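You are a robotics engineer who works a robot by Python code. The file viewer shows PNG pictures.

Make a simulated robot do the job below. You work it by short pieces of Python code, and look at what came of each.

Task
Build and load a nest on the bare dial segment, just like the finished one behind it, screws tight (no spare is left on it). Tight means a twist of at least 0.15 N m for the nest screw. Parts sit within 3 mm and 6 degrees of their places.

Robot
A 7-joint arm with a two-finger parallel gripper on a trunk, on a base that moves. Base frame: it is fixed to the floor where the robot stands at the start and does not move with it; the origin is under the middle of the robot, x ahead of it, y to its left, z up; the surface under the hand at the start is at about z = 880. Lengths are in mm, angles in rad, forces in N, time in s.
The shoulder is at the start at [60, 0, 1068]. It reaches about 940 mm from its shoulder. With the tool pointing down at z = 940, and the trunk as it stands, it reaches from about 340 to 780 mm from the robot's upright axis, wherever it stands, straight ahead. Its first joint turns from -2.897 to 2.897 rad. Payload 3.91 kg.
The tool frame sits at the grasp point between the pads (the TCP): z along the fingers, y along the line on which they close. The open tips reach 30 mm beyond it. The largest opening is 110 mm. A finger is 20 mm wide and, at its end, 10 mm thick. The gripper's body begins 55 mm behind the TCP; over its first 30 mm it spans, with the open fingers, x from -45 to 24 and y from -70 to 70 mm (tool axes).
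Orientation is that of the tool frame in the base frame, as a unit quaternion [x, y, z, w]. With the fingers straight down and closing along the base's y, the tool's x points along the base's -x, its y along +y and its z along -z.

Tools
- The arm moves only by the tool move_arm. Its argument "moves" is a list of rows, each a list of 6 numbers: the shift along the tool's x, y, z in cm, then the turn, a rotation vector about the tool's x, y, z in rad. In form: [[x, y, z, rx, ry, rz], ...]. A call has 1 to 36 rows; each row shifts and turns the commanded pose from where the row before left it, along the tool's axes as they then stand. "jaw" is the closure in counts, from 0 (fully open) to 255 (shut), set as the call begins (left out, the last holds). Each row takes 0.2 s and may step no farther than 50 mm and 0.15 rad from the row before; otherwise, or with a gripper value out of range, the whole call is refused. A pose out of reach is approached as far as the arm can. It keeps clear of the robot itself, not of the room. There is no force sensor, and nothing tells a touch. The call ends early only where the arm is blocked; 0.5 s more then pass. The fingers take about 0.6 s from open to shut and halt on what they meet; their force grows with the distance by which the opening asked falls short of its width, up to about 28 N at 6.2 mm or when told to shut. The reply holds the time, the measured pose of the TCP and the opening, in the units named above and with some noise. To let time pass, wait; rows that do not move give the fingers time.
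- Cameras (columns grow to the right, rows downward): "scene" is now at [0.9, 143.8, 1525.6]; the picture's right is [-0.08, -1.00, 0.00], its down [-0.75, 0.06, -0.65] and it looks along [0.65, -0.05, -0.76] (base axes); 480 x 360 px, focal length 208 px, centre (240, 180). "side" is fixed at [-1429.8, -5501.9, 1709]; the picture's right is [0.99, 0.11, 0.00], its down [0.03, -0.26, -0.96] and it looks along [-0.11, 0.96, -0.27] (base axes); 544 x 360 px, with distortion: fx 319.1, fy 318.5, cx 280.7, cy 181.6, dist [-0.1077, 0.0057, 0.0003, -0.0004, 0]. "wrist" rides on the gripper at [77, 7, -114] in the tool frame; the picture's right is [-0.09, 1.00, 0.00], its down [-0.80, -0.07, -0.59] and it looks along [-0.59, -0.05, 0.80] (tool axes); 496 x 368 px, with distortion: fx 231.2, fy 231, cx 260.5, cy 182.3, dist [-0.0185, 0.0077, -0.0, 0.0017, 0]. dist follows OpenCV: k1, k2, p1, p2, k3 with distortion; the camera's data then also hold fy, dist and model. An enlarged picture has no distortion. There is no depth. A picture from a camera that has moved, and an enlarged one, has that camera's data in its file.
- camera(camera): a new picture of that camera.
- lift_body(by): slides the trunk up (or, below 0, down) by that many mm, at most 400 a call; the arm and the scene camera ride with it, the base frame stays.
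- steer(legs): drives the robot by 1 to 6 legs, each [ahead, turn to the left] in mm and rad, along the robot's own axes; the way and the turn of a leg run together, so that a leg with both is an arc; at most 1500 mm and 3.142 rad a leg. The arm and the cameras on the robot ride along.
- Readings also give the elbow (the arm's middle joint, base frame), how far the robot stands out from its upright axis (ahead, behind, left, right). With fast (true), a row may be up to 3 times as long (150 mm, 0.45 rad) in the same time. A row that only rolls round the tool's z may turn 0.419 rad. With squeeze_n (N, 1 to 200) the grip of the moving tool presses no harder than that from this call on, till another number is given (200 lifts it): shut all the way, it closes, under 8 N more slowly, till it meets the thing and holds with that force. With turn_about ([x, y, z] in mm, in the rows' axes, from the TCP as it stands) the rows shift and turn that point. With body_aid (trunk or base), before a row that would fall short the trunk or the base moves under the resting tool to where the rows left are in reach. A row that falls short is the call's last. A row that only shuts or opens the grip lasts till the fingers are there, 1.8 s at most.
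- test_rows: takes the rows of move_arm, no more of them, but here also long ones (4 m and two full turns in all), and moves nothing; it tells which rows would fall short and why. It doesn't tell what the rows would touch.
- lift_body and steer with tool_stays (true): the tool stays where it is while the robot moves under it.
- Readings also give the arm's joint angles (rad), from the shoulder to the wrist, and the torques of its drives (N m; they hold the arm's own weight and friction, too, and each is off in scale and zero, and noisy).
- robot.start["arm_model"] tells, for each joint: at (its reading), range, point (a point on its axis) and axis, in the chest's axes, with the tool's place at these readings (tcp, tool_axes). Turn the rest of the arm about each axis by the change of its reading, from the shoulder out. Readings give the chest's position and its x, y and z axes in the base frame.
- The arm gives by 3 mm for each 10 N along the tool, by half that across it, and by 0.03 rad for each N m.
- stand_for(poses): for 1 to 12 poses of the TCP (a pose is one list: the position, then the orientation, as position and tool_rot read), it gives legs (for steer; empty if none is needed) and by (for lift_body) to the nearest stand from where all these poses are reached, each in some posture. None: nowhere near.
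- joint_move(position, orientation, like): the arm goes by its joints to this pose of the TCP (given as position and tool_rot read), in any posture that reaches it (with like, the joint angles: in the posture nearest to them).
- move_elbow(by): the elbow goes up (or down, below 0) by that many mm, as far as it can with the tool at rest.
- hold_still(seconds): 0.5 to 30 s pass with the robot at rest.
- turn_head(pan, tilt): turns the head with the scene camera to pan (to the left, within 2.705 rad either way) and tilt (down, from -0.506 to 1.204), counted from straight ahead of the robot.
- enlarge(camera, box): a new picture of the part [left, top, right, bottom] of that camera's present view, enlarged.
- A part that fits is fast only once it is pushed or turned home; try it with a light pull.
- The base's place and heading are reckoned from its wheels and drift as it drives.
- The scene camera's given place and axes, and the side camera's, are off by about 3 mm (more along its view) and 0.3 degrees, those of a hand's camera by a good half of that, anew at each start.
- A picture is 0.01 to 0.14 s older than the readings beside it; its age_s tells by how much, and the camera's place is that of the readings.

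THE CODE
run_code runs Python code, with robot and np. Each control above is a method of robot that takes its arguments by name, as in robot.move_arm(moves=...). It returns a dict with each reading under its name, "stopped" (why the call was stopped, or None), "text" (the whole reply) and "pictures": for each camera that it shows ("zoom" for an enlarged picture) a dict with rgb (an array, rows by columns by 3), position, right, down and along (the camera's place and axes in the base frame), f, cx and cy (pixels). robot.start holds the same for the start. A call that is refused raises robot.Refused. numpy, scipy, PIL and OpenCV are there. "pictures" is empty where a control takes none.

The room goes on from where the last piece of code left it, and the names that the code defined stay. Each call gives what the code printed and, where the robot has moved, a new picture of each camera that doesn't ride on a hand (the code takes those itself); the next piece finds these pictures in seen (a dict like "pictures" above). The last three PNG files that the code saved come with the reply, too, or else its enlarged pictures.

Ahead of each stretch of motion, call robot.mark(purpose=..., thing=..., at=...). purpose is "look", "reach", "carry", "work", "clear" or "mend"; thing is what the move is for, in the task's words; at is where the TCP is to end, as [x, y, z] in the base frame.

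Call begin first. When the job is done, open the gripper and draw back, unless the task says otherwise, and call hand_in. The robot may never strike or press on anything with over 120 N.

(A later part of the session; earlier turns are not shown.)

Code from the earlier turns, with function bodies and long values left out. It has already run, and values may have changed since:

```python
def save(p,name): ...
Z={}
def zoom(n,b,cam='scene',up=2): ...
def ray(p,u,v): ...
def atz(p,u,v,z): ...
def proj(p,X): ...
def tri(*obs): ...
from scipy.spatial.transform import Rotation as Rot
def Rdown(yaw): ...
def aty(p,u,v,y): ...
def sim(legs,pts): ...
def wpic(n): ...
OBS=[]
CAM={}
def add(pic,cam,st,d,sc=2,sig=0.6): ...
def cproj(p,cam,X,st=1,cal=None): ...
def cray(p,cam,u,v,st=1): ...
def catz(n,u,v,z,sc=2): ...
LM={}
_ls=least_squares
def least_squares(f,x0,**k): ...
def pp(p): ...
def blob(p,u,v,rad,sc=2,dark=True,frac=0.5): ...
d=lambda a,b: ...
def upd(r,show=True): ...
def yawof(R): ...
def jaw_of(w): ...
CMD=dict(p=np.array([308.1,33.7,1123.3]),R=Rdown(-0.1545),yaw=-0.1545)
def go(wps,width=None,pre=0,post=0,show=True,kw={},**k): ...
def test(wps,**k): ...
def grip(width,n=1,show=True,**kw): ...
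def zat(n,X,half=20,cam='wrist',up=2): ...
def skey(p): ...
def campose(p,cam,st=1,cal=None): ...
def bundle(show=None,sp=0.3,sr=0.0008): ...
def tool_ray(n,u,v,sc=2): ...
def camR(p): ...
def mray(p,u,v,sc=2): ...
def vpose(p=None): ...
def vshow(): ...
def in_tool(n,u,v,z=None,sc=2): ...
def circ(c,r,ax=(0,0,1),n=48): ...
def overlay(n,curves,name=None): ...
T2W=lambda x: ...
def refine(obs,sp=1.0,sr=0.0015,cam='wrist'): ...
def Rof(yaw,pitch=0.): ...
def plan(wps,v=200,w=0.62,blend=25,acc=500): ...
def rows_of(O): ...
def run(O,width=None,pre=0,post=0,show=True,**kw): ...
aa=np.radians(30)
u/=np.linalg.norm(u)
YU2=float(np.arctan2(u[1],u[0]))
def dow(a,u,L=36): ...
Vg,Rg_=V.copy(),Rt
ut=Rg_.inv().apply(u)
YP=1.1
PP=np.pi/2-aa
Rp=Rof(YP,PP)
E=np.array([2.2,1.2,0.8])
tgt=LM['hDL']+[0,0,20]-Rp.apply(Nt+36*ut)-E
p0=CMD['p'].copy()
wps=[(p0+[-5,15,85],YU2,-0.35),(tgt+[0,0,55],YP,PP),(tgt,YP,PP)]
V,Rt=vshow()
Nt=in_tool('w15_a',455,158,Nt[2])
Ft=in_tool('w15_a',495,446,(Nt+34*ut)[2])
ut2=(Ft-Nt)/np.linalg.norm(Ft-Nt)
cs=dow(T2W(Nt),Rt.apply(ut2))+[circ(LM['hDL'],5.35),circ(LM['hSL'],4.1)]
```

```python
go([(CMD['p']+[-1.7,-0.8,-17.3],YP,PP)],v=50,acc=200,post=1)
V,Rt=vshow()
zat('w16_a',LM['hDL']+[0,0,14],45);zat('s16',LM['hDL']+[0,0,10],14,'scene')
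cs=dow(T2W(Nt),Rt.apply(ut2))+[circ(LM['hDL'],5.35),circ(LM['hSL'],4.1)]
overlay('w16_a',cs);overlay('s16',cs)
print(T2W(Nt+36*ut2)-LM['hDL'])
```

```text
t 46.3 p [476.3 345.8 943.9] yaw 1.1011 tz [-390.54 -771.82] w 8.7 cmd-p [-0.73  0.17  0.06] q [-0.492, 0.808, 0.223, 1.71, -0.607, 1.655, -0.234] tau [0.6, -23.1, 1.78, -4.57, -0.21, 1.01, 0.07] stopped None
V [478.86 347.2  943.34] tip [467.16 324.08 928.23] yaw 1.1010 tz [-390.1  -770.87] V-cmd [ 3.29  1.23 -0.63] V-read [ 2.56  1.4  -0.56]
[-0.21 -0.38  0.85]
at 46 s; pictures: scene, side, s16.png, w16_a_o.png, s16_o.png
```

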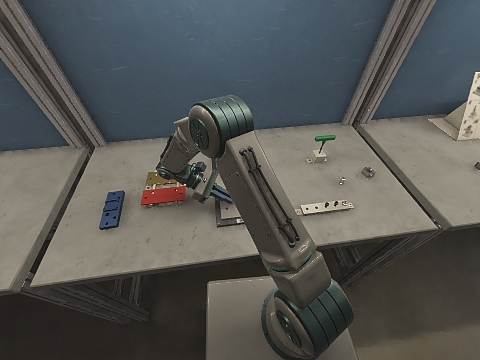

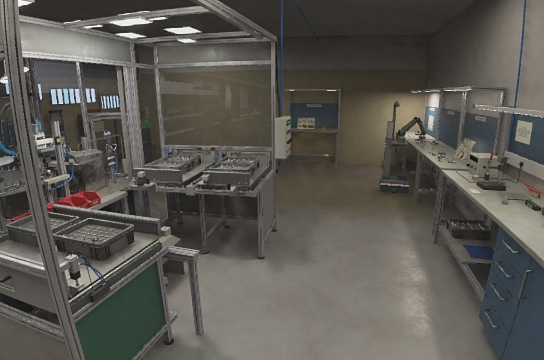

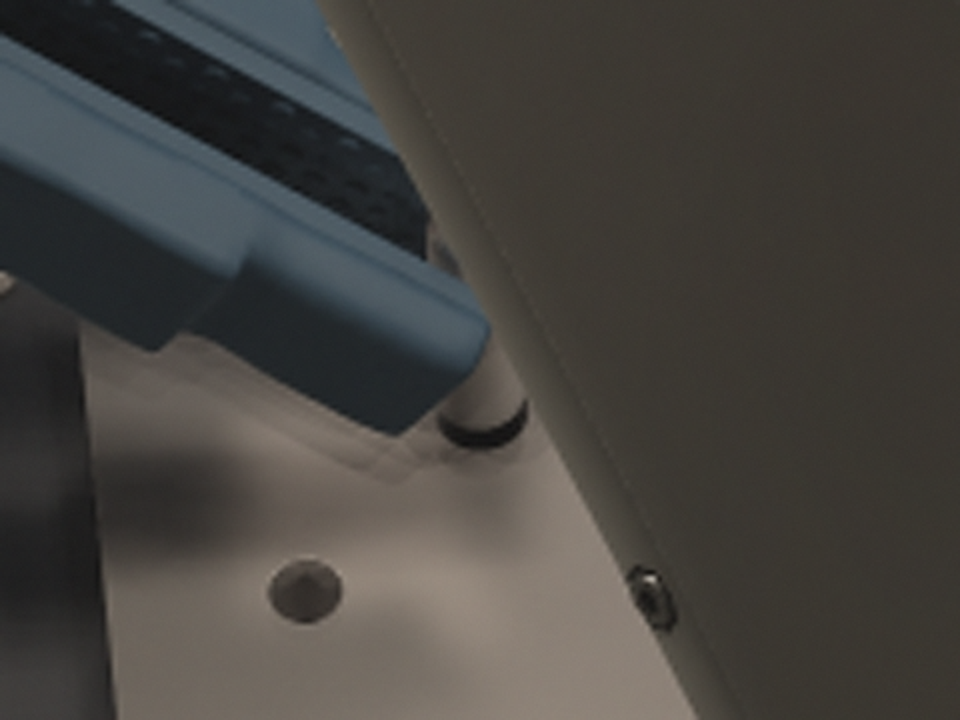

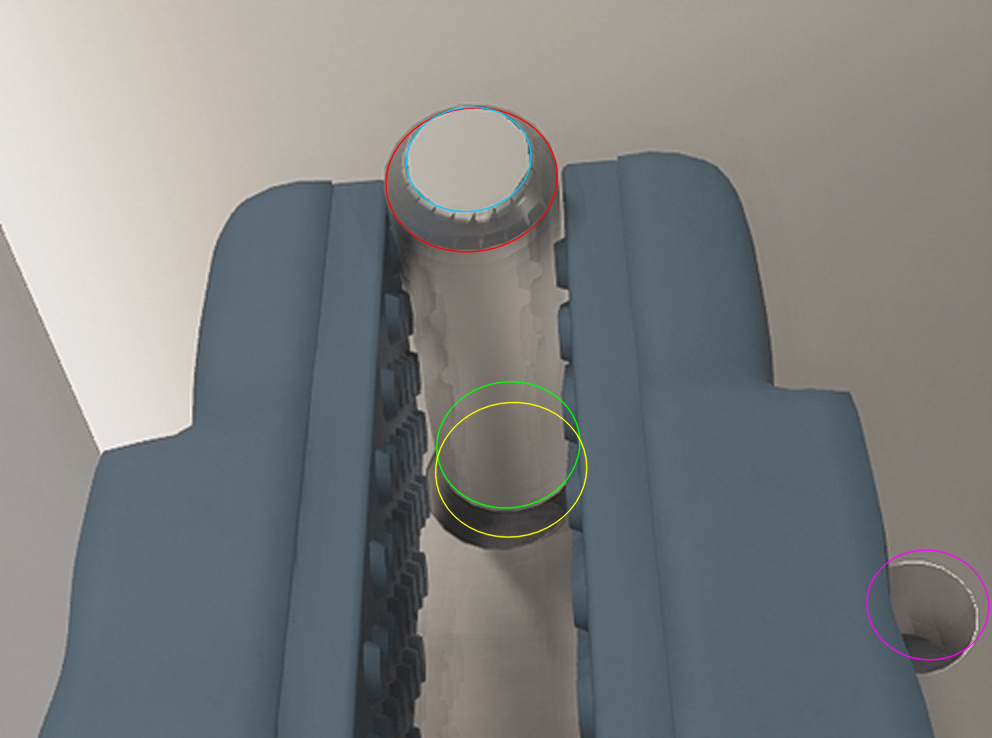

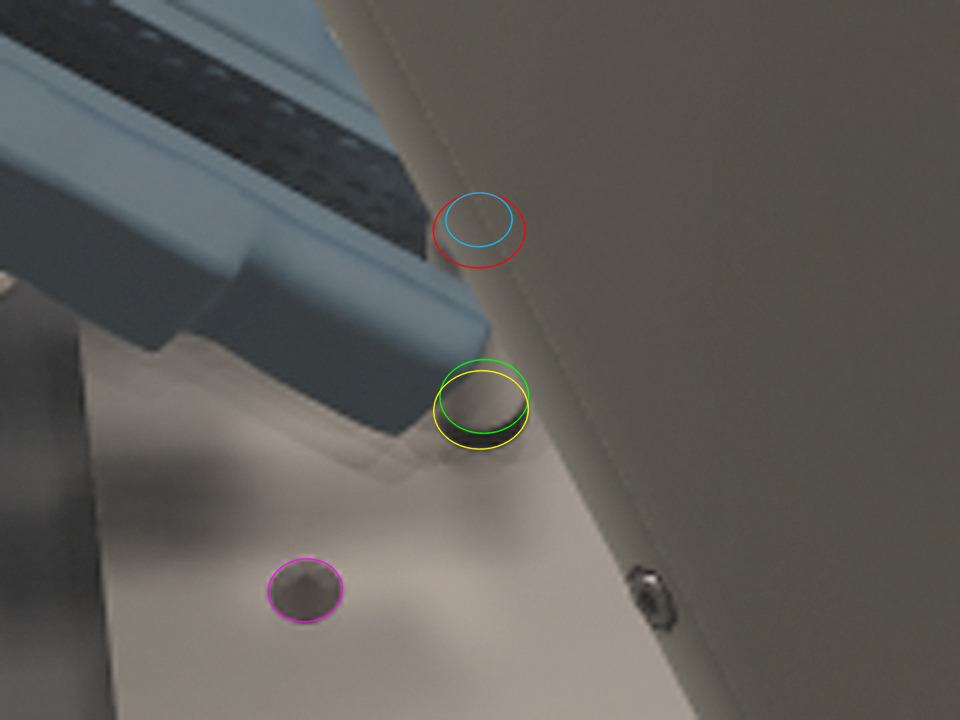

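```python
p0=CMD['p']+[0.6,0,0]
run(np.array([np.r_[p0+[0,0,-h],YP,PP] for h in (0.8,2,3.5,5.5,8,10.5,12,12.8)]),post=1)
V,Rt=vshow()
zat('w17_a',LM['hDL']+[0,0,8],45);zat('s17',LM['hDL']+[0,0,10],14,'scene')
cs=dow(T2W(Nt),Rt.apply(ut2))+[circ(LM['hDL'],5.35),circ(LM['hSL'],4.1)]
overlay('w17_a',cs)
print(T2W(Nt+36*ut2)-LM['hDL'],T2W([-10,0,30]))
```

```text
t 48.2 p [475.9 346.3 930.7] yaw 1.1001 tz [-390.27 -771.42] w 8.7 cmd-p [ 0.27 -0.33  0.46] q [-0.494, 0.833, 0.22, 1.705, -0.611, 1.639, -0.223] tau [0.18, -23.54, 1.94, -5.26, -0.09, 0.99, 0.01] stopped None
V [479.46 347.97 931.45] tip [467.73 324.85 916.35] yaw 1.0994 tz [-391.02 -770.5 ] V-cmd [3.29 2.   0.29] V-read [3.56 1.67 0.75]
[  0.37   0.38 -11.03] [470.04 329.33 907.71]
at 48 s; pictures: scene, side, w17_a.png, s17.png, w17_a_o.png
```

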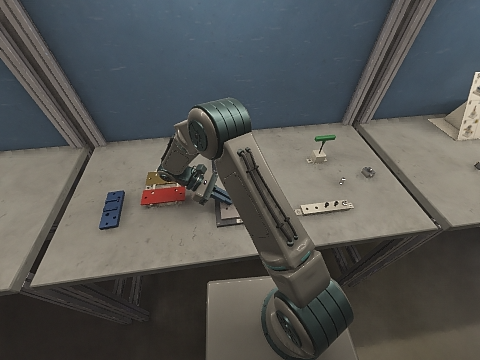

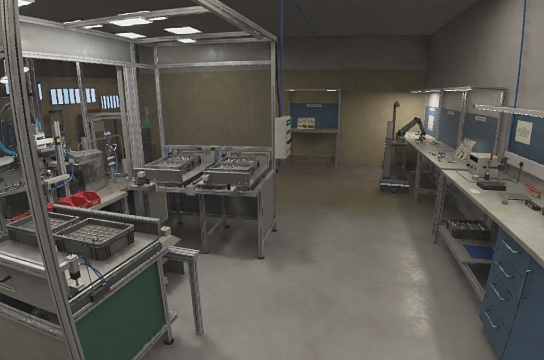

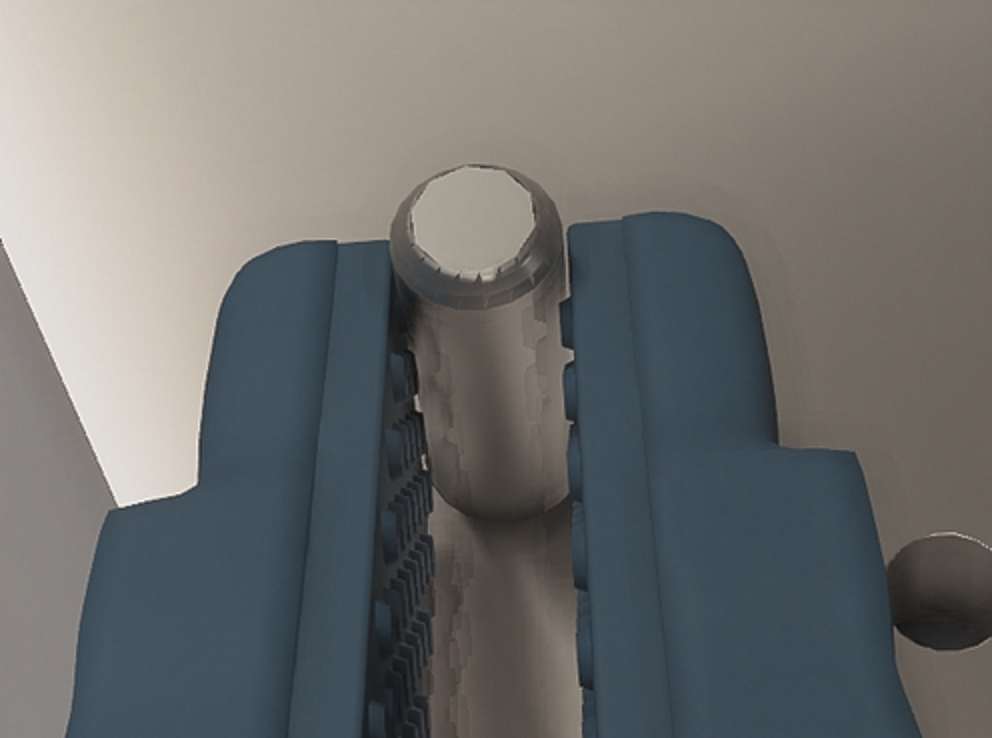

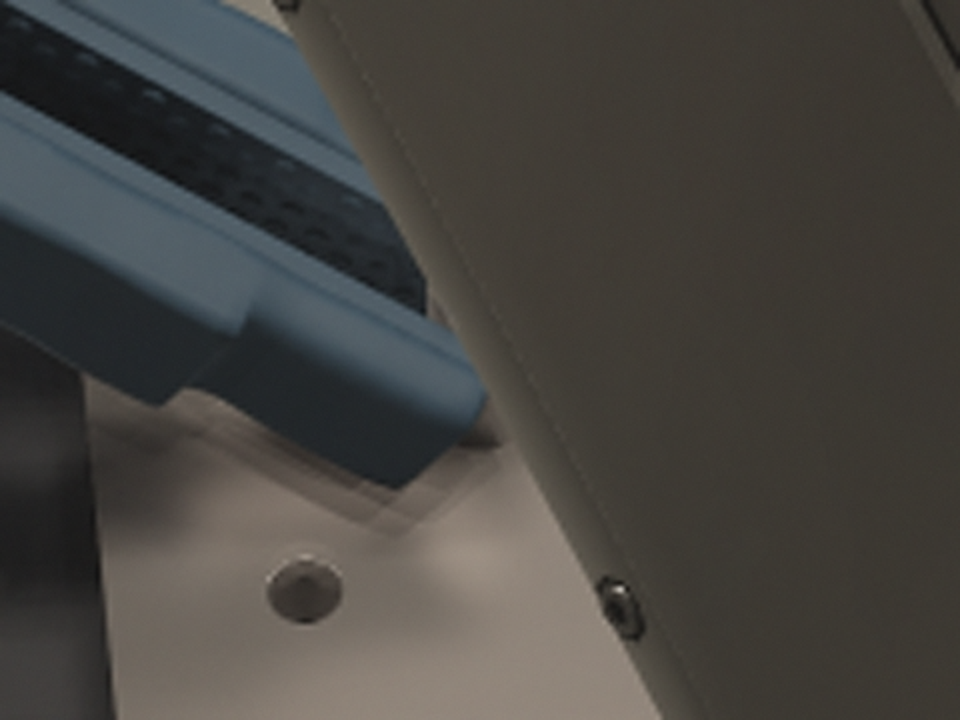

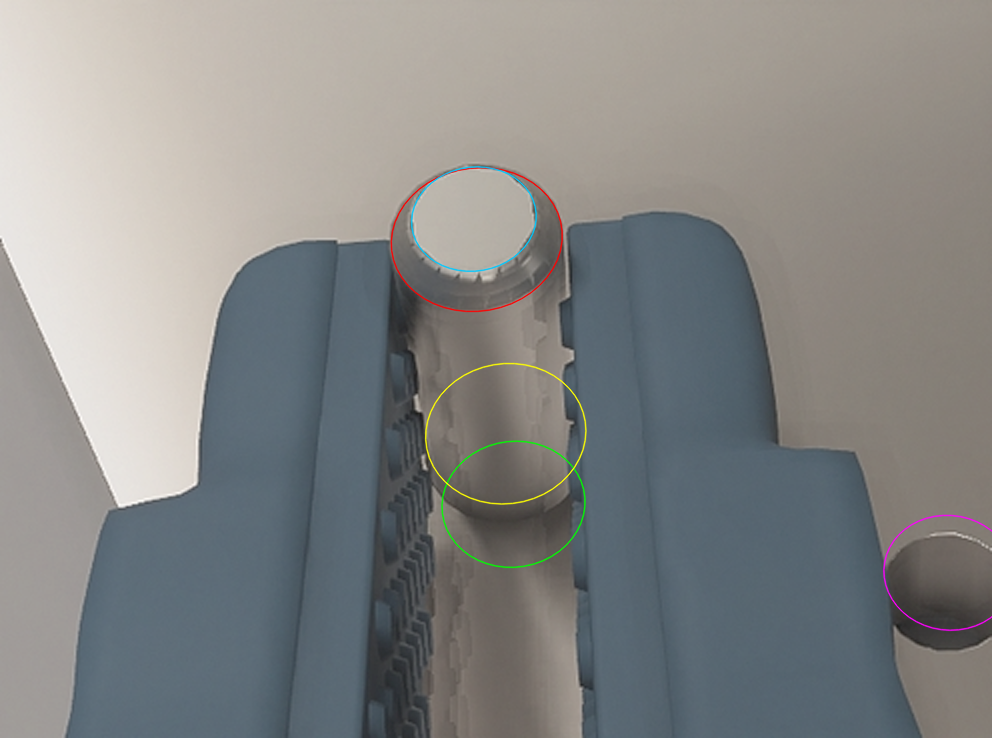

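```python
for k in ['mFL','mFR','mBL','mBR','mDL','mDR','mSL','mSR']: print(k,LM[k])
print('red back',catz('s1_shim',150,438,LM['mFL'][2]+2),catz('s1_shim',822,367,LM['mFL'][2]+2))
print('rails',catz('s1_shim',330,345,LM['mFL'][2]-3),catz('s1_shim',700,312,LM['mFL'][2]-3))
def yaw_of_line(L,Rr): d=L-Rr; return float(np.arctan2(-d[0],d[1]))
YM=yaw_of_line(LM['mSL'],LM['mSR']);YS=(yaw_of_line(LM['hSL'],LM['hSR'])*1.5+yaw_of_line(LM['hDL'],LM['hDR']))/2.5;print(YM,yaw_of_line(LM['mDL'],LM['mDR']),YS)
cM=(LM['mFL']+LM['mBR']+LM['mBL']+LM['mFR'])/4;print(cM,(LM['mSL']+LM['mSR'])/2)
```

```text
mFL [638.21 635.77 898.82]
mFR [619.96 478.84 898.82]
mBL [703.93 628.7  898.82]
mBR [685.8  470.88 898.82]
mDL [684.36 593.57 898.82]
mDR [674.29 507.79 898.82]
mSL [666.01 618.16 898.82]
mSR [651.01 490.33 898.82]
red back [608.38 641.77 900.82] [592.64 483.79 900.82]
rails [632.75 602.18 895.82] [622.05 512.8  895.82]
-0.11683173331473318 -0.11676448762186355 -0.09695254228063097
[661.97 553.55 898.82] [658.51 554.25 898.82]
at 48 s; pictures: none, as the robot has not moved
```

```python
robot.mark(purpose='clear',thing='first dowel pin',at=[485,360,975])
p0=CMD['p'].copy()
run(np.array([np.r_[p0+[0,0,h],YP,PP] for h in (0,2,10,24)]),width=82,squeeze_n=200)
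robot.mark(purpose='reach',thing='gold shim',at=[662,553,923])
E=np.array([2.5,1.3,0.5]);tgt=np.r_[cM[:2],959]-E;p0=CMD['p'].copy();Y1=YM+np.pi/2
wps=[(p0+[10,20,55],YP+0.05,PP-0.2),(tgt+[-5,-5,45],Y1,0.),(tgt,Y1,0.)]
test(wps,blend=[35,35])
go(wps,blend=[35,35],acc=400,post=1)
V,Rt=vshow()
wpic('w18');zat('w18_a',cM,150);zat('s18',LM['hDR']+[0,40,10],30,'scene')
```

```text
t 49.9 p [477.9 346.6 955.8] yaw 1.1016 tz [-389.4  -771.57] w 81.8 cmd-p [-1.73 -0.63 -0.64] q [-0.492, 0.787, 0.223, 1.707, -0.604, 1.676, -0.248] tau [1.06, -23.09, 1.67, -5.1, -0.28, 0.94, -0.02] stopped None
every row is in reach
t 53.0 p [658.5 554.3 958.9] yaw 1.4520 tz [-1.66 -4.15] w 81.8 cmd-p [ 0.97 -2.05 -0.4 ] q [-0.394, 0.935, 0.497, 1.126, -0.428, 1.182, -0.728] tau [0.57, -27.32, 3.95, -7.16, 0.02, -0.06, 0.04] stopped None
V [660.53 552.95 957.38] tip [660.37 552.83 927.39] yaw 1.4517 tz [-5.25 -3.96] V-cmd [ 1.05  0.7  -1.12] V-read [ 2.03 -1.35 -1.52]
at 53 s; pictures: scene, side, w18.png, w18_a.png, s18.png
```

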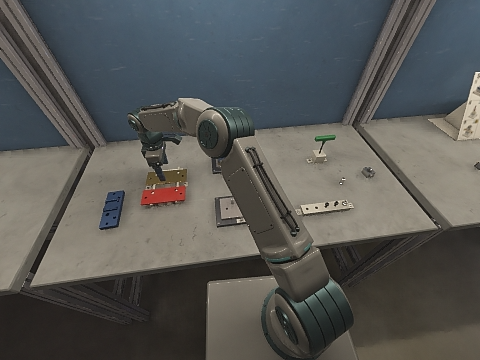

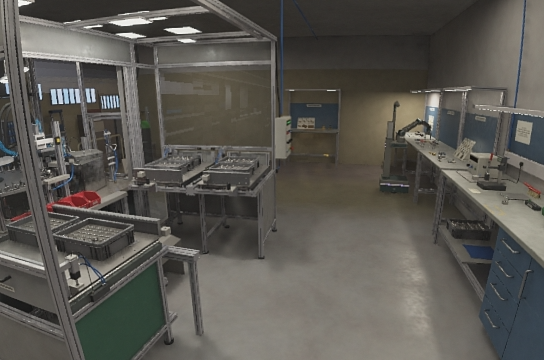

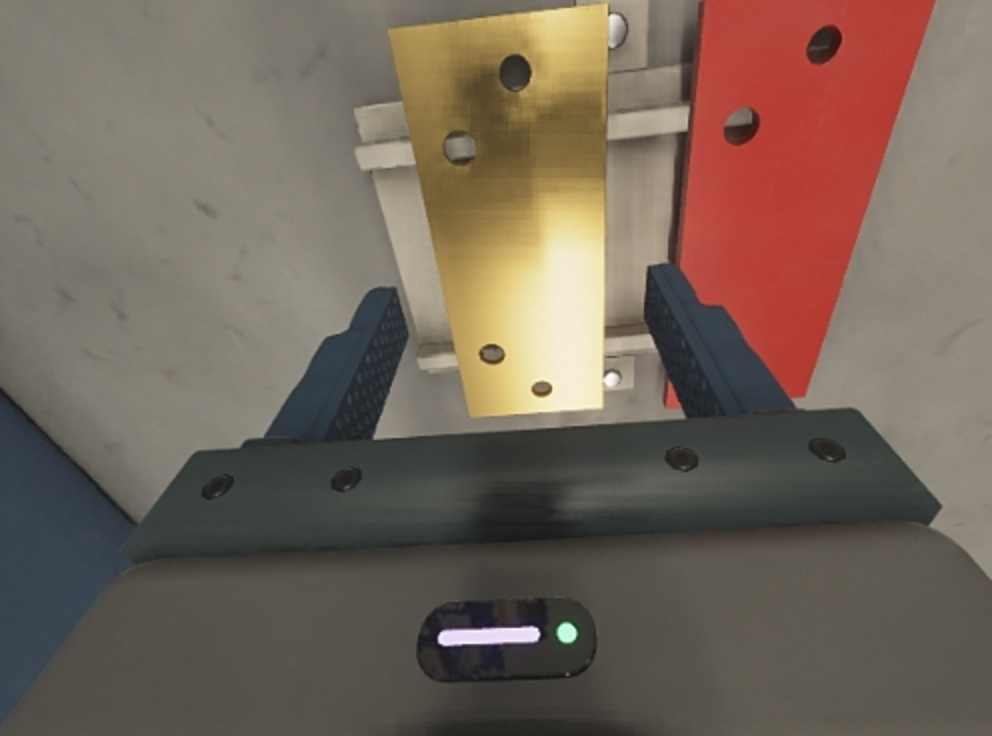

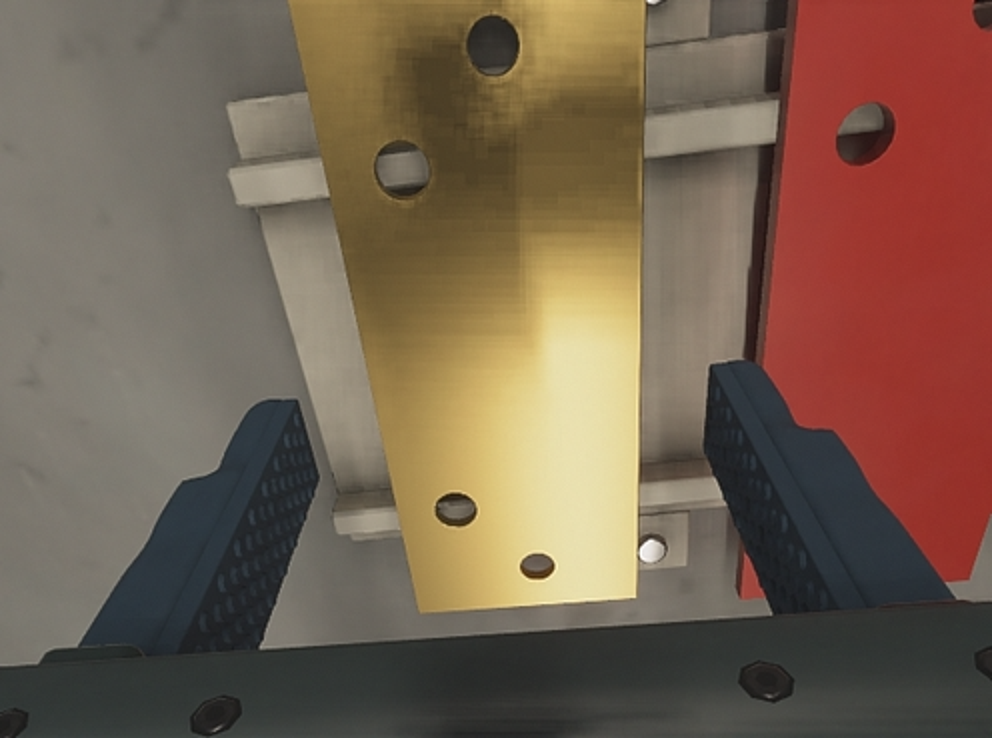

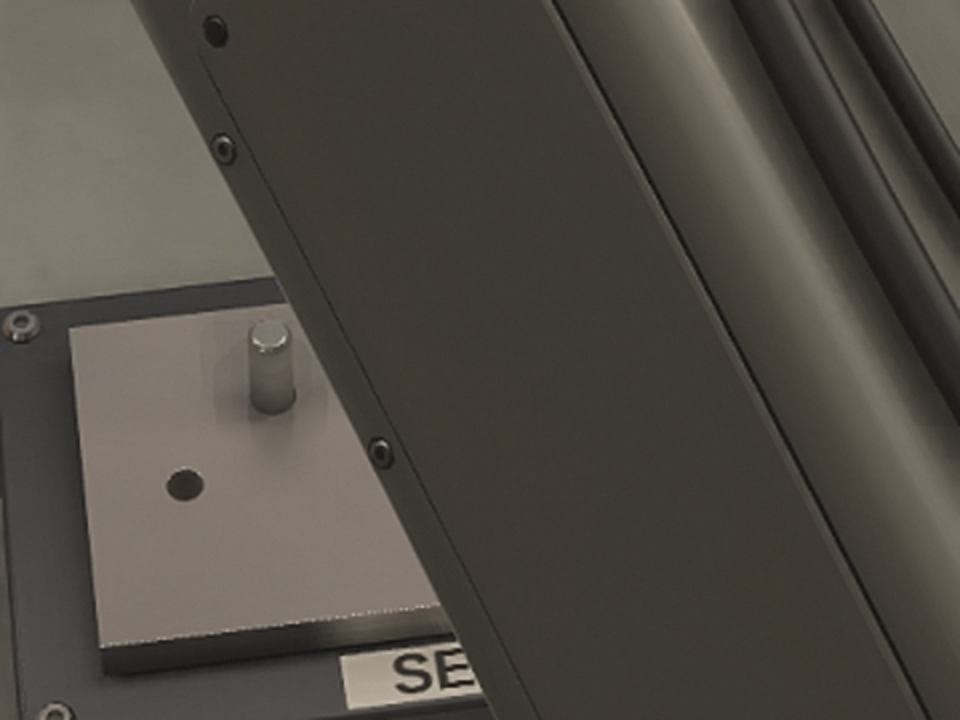

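```python
for z in (928,930,932): print(z,catz('s18',269,331,z)-LM['hDL'])
zoom('w18_b',[185,0,315,96.5],'wrist');CAM['w18_b']=('wrist',1)
zoom('w18_c',[225,150,315,216.8],'wrist');CAM['w18_c']=('wrist',1)
```

```text
928 [ 2.06 -0.22 21.95]
930 [ 0.65  0.03 23.95]
932 [-0.76  0.28 25.95]
at 53 s; pictures: w18_b.png, w18_c.png
```

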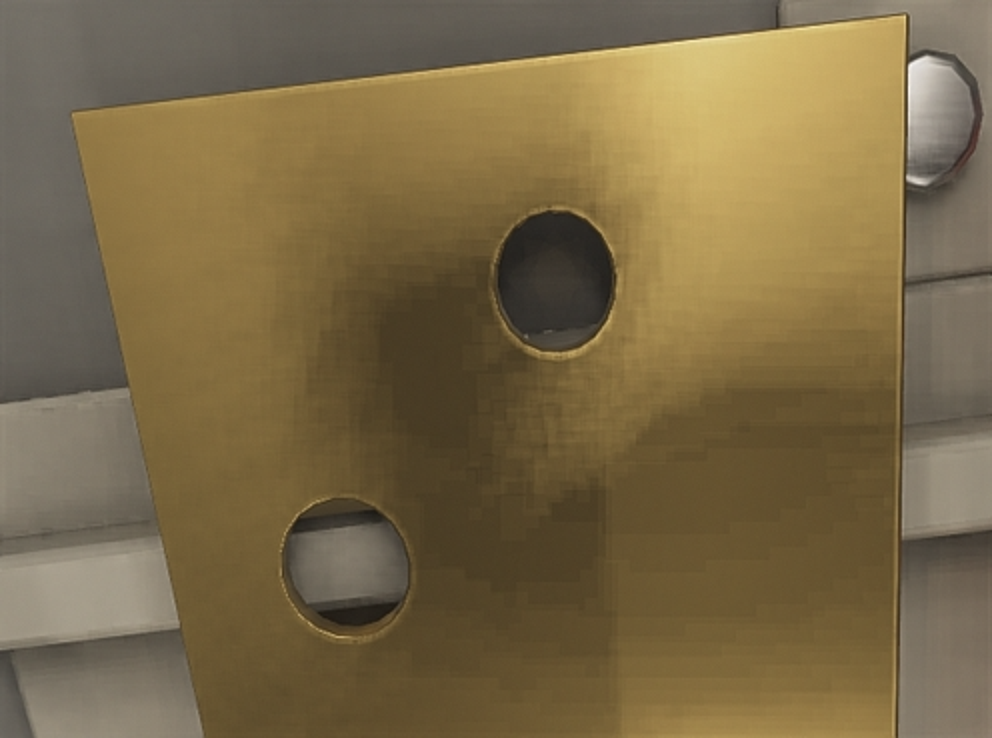

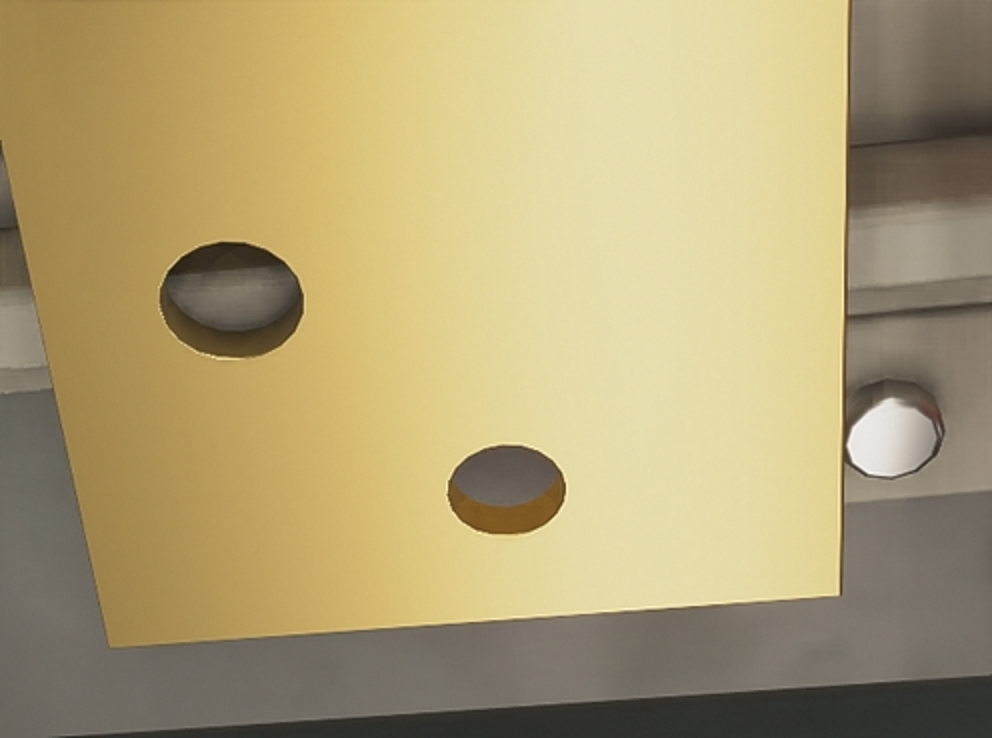

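```python
add('w18_b','wrist',1,dict(mSR=(556,281),mDR=(346.5,568),mBR=(72,113),mFR=(906,14)),sig=0.8)
add('w18_c','wrist',1,dict(mDL=(232,300),mSL=(506.5,489.5),mBL=(109,647),mFL=(840,595)),sig=0.8)
OBS[:]=[(o if not(o[0] in('shims','s1_shim') and o[1] in('mFL','mFR','mBL','mBR')) else o[:4]+(2.5,)) for o in OBS]
bundle(['mFL','mFR','mBL','mBR','mDL','mDR','mSL','mSR','hDL','hDR'],sp=0.8,sr=0.0012)
print(d('mDL','mDR') if callable(d) else '',np.linalg.norm(LM['hDL']-LM['hDR']),np.linalg.norm(LM['mSL']-LM['mSR']),np.linalg.norm(LM['hSL']-LM['hSR']))
zs=LM['mDL'][2]
print('hole dia',np.linalg.norm(catz('w18_c',160,300,zs)-catz('w18_c',304,300,zs)),np.linalg.norm(catz('w18_c',448,489,zs)-catz('w18_c',566,489,zs)))
cM=(LM['mFL']+LM['mBR']+LM['mBL']+LM['mFR'])/4;YM=(yaw_of_line(LM['mFL'],LM['mFR'])+yaw_of_line(LM['mBL'],LM['mBR']))/2;print(cM,YM,yaw_of_line(LM['mDL'],LM['mDR']))
V,Rt=vshow()
```

```text
cost 45.79990958902422 586
scene [ 1.79 -0.36 -4.66] [-0.78  3.08  1.25] wrist [-1.14 -0.51  2.7 ] [2.33 0.51 1.33] sd [0.74 0.66 0.88] [1.58 1.17 1.44]
 st [ 234.5   52.9 1237.4] [0.14 0.67 0.33] [-0.6   0.01 -0.4 ]
 st [ 239.3 -168.7 1237.9] [ 0.39 -0.73  0.22] [ 0.82 -0.46 -0.3 ]
 st [ 307.4   81.2 1046.5] [0.33 0.2  0.01] [-0.07  0.11  0.01]
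 st [ 312.1   83.7 1088.1] [-0.   -0.56  0.11] [ 0.32  0.63 -0.55]
 st [ 383.8  254.3 1086.7] [-0.14 -0.43 -0.23] [ 0.25 -0.25  0.42]
 st [ 391.4  336.9 1089.7] [-0.14 -0.07  0.11] [ 0.25 -0.22  0.68]
 st [ 421.8  -33.2 1006.6] [-0.18  0.19 -0.54] [-0.13  0.64  0.39]
 st [ 500.6  403.9 1085.3] [-0.13 -0.34  0.52] [-0.02 -0.19  0.08]
 st [ 644.9  477.4 1070.6] [-0.51  1.06 -0.29] [-0.44 -0.16 -0.11]
hDL [466.96 322.53 905.55] [0.58 0.62 0.84]
hDR [458.6  236.61 905.57] [0.59 0.66 0.84]
mBL [703.49 627.18 898.36] [1.11 1.01 1.23]
mBR [685.3  470.37 898.36] [1.01 0.76 1.23]
mDL [683.36 592.4  898.37] [1.04 0.89 1.23]
mDR [673.46 506.85 898.36] [0.99 0.76 1.23]
mFL [638.14 634.83 898.36] [0.99 0.98 1.23]
mFR [619.98 477.85 898.36] [0.9  0.71 1.23]
mSL [665.04 616.73 898.36] [1.02 0.93 1.23]
mSR [650.19 489.3  898.37] [0.94 0.73 1.23]
bad [('s11_d', 'lF', [-1.1, -2.3]), ('s1_rack', 'rFL', [1.5, -0.3]), ('shims', 'mFL', [-1.2, -2.3]), ('w5_d', 'lN', [0.0, -1.6])]
86.1 86.32964080180237 128.28524688799277 128.4395867165219
hole dia 11.747300692978325 10.180402918316181
[661.73 552.56 898.36] -0.11533199837416287 -0.11528875862944699
V [661.75 553.8  957.62] tip [661.6  553.69 927.62] yaw 1.4517 tz [-4.97 -3.56] V-cmd [ 2.28  1.55 -0.88] V-read [ 3.25 -0.5  -1.28]
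at 53 s; pictures: none, as the robot has not moved
```

```python
E=V-CMD['p'];Y1=YM+np.pi/2+0.002
go([(np.r_[cM[:2],921.5]-E,Y1)],v=90,acc=250,post=1)
V,Rt=vshow()
grip(0,n=2,squeeze_n=20)
V,Rt=vshow()
zoom('w19_a',[150,0,380,170.6],'wrist');CAM['w19_a']=('wrist',1)
robot.mark(purpose='carry',thing='gold shim',at=[446,282,936])
go([(CMD['p']+[0,0,14],Y1)],v=50,acc=150)
V,Rt=vshow()
zoom('w20_a',[150,0,380,170.6],'wrist');CAM['w20_a']=('wrist',1);wpic('w20');
```

```text
t 54.2 p [660.3 551.7 922. ] yaw 1.4604 tz [-2.67  2.98] w 81.8 cmd-p [-0.85 -0.69  0.38] q [-0.391, 0.974, 0.485, 1.157, -0.442, 1.108, -0.728] tau [0.41, -27.32, 3.87, -7.89, 0.06, 0.0, 0.04] stopped None
V [661.71 552.28 923.48] tip [661.65 552.35 893.48] yaw 1.4613 tz [-2.    2.49] V-cmd [2.26 1.27 1.1 ] V-read [1.41 0.58 1.48]
t 56.2 p [659.7 551.  923.2] yaw 1.4604 tz [-4.16  1.65] w 65.8 cmd-p [-0.25  0.01 -0.82] q [-0.391, 0.974, 0.485, 1.155, -0.442, 1.11, -0.73] tau [0.46, -29.39, 4.39, -8.26, 0.12, 0.12, -0.01] stopped None
V [662.11 551.73 923.87] tip [662.03 551.77 893.87] yaw 1.4613 tz [-2.81  1.2 ] V-cmd [2.67 0.72 1.49] V-read [2.41 0.73 0.67]
t 58.1 p [659.6 552.  936.6] yaw 1.4604 tz [-2.67  2.98] w 65.8 cmd-p [-0.15 -0.99 -0.22] q [-0.391, 0.958, 0.489, 1.147, -0.435, 1.136, -0.735] tau [0.17, -29.76, 4.01, -8.78, 0.08, 0.01, 0.02] stopped None
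V [663.01 551.55 937.5 ] tip [662.93 551.67 907.5 ] yaw 1.4601 tz [-2.76  4.17] V-cmd [3.57 0.54 1.12] V-read [ 3.41 -0.45  0.9 ]
at 58 s; pictures: scene, side, w19_a.png, w20_a.png, w20.png
```

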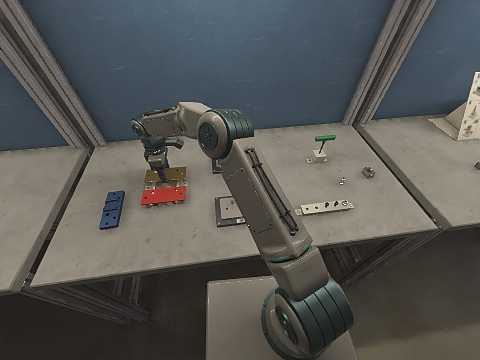

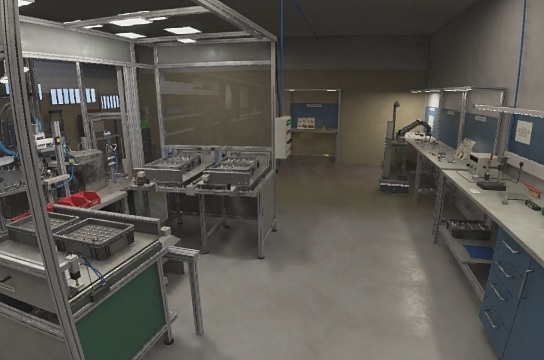

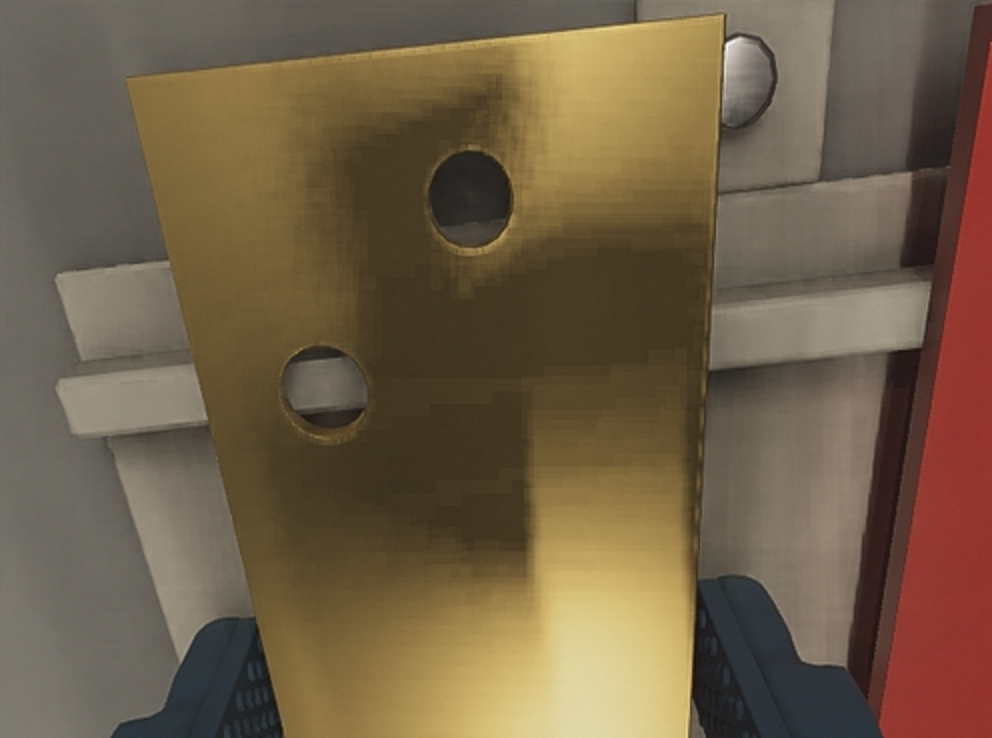

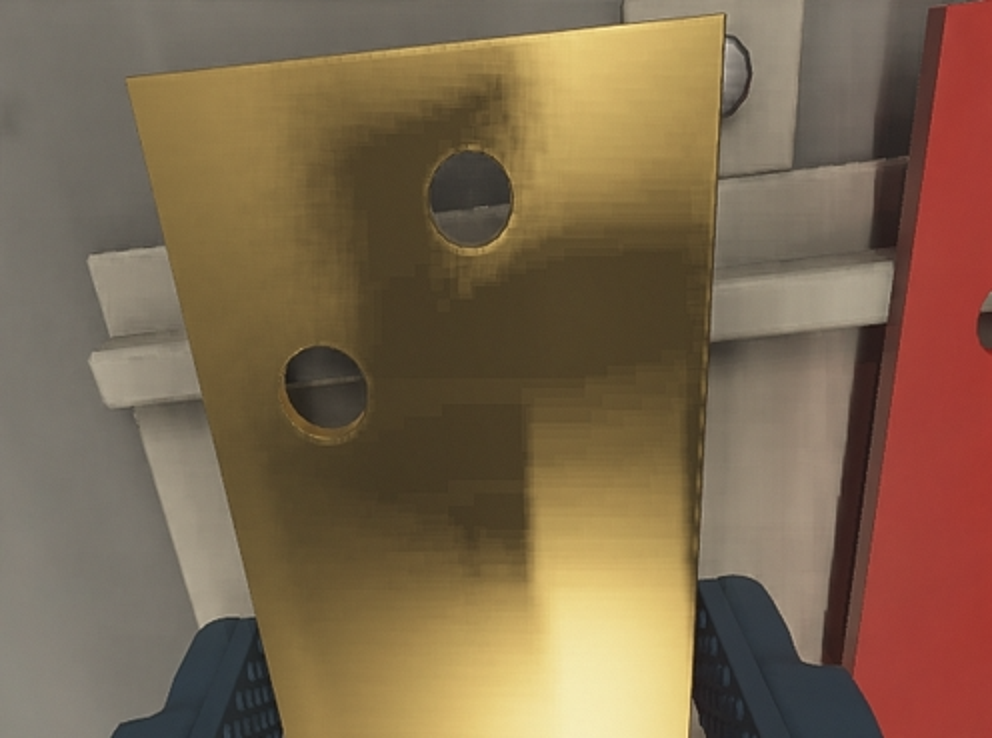

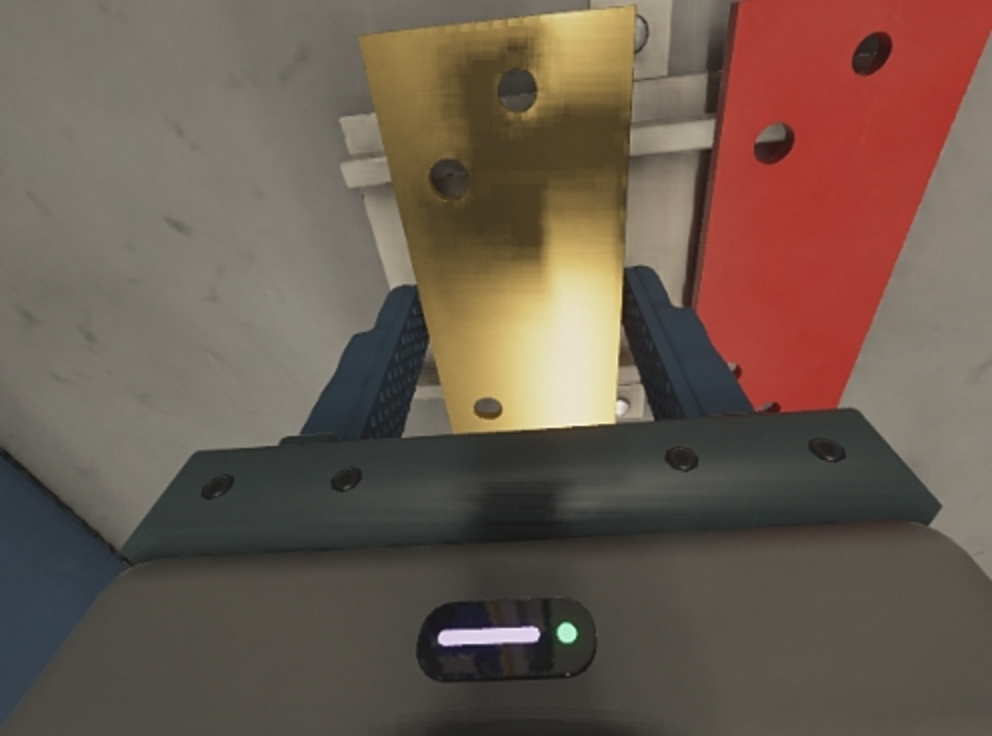

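```python
zoom('w20_b',[210,175,320,230],'wrist');CAM['w20_b']=('wrist',1)
def fit_in_tool(obs,model,R0,t0,sr=0.02,st=3.):
    """pose of a held part (model points, given in any frame) in the tool frame; prior R0,t0"""
    n0=list(obs)[0];V,Rt=vpose(Z[n0])
    def pts(x,k): return Rot.from_rotvec(x[3:]).apply(R0.apply(model[k]))+t0+x[:3]
    def res(x):
        r=[]
        for n,dd in obs.items():
            for k,q in dd.items(): r+=list((cproj(Z[n],'wrist',V+Rt.apply(pts(x,k)))-np.array(q)/2)/0.6)
        return np.r_[r,x[:3]/st,x[3:]/sr]
    s=_ls(res,np.zeros(6),x_scale=[1,1,1,.01,.01,.01]);print('fit',s.x[:3],s.x[3:]*1000,'res',(s.fun[:-6]*.6).round(1))
    return {k:pts(s.x,k) for k in model}
mod={k:LM[k]-cM for k in ['mFL','mFR','mBL','mBR','mDL','mDR','mSL','mSR']}
SH=fit_in_tool({'w20_a':dict(mSR=(470,199),mDR=(324.5,391),mBR=(127,78),mFR=(724,14))},mod,Rof(1.461).inv(),np.array([0,0,25.5]),sr=0.005)
print(SH)
V,Rt=vpose()
overlay('w20_b',[circ(T2W(SH['mDL']),5.87)])
```

```text
fit [-0.43 -0.18 -1.36] [-0.66  0.83 -0.44] res [ 0.3 -0.  -0.1  0.2  0.  -0.1 -0.2 -0. ]
{'mFL': array([-79.61,  32.31,  24.19]), 'mFR': array([78.42, 33.09, 24.05]), 'mBL': array([-79.19, -33.48,  24.23]), 'mBR': array([ 78.67, -32.66,  24.1 ]), 'mDL': array([-42.41, -17.3 ,  24.18]), 'mDR': array([ 43.71, -16.87,  24.11]), 'mSL': array([-64.57,   3.58,  24.19]), 'mSR': array([63.71,  4.33, 24.08])}
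at 58 s; pictures: w20_b.png, w20_b_o.png
```

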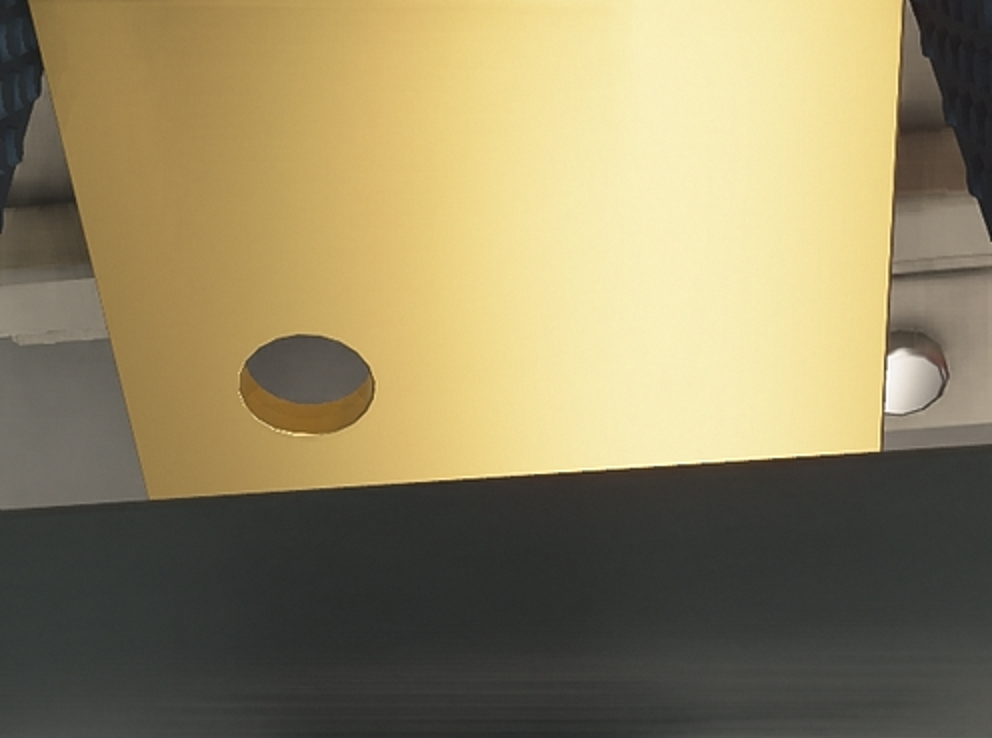

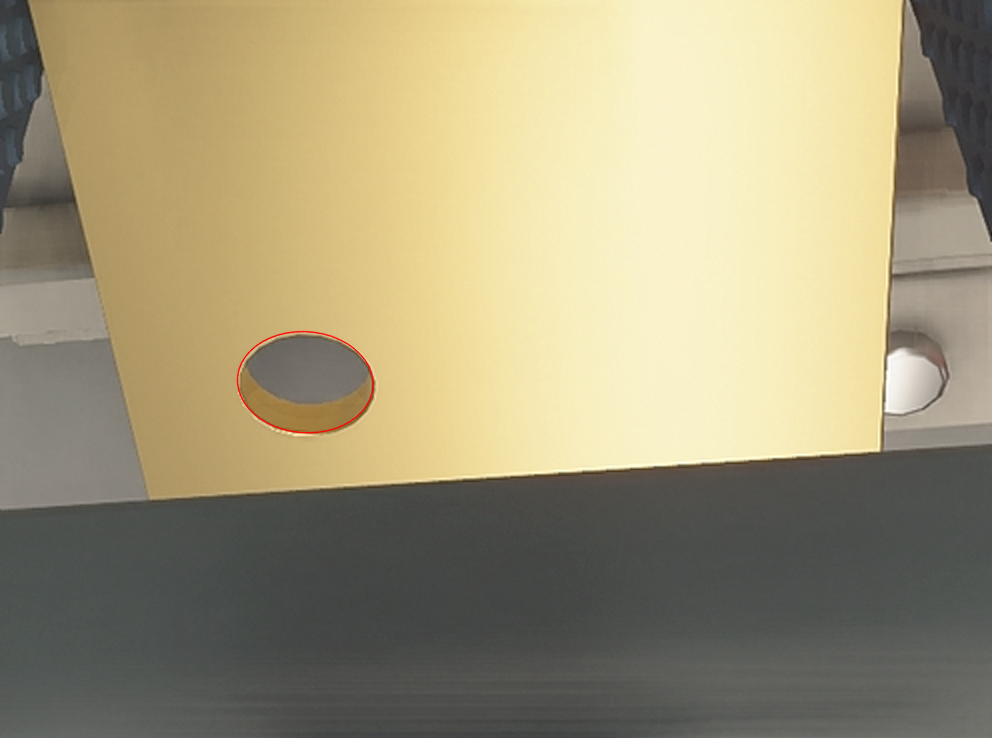

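```python
def place_pose(tL,tR,wL,wR):
    """yaw and V(xy) that bring tool points tL,tR over world points wL,wR"""
    a0=yaw_of_line(Rof(0).apply(tL),Rof(0).apply(tR));yaw=yaw_of_line(wL,wR)-a0;yaw=(yaw+np.pi)%(2*np.pi)-np.pi
    return yaw,((wL+wR)/2-Rof(yaw).apply((tL+tR)/2))
DT=np.array([0,0,24.])
DL=LM['hDL']+DT+[0.4,0,0];DR=LM['DRtop'].copy();print(DL,DR)
Y2,Vp=place_pose(SH['mDL'],SH['mDR'],DL,DR);print(Y2,Vp)
E=np.array([3.0,1.3,0.8]);tgt=Vp+[0,0,3+4.5]-E;p0=CMD['p'].copy()
wps=[(p0+[0,0,55],Y1),(tgt+[0,0,32],Y2),(tgt,Y2)]
test(wps,blend=[35,28],v=170,acc=300)
go(wps,blend=[35,28],v=170,acc=300,post=1)
V,Rt=vshow()
wpic('w21');zat('w21_a',DR,50);zat('w21_b',DL,35)
```

```text
[467.36 322.53 929.55] [458.99 236.45 929.53]
1.478853554918226 [446.22 281.71 953.69]
every row is in reach
t 61.6 p [444.  280.7 959.2] yaw 1.4774 tz [ 2.83 -0.13] w 65.8 cmd-p [-0.78 -0.29  1.19] q [0.269, 0.276, 0.574, 2.288, -0.255, 0.635, -1.14] tau [0.03, -13.58, 2.12, -7.2, 0.18, 0.14, 0.02] stopped None
V [445.34 280.   959.98] tip [445.36 279.98 929.98] yaw 1.4791 tz [ 0.58 -0.58] V-cmd [ 2.12 -0.41 -0.41] V-read [ 1.34 -0.7   0.78]
at 62 s; pictures: scene, side, w21.png, w21_a.png, w21_b.png
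```

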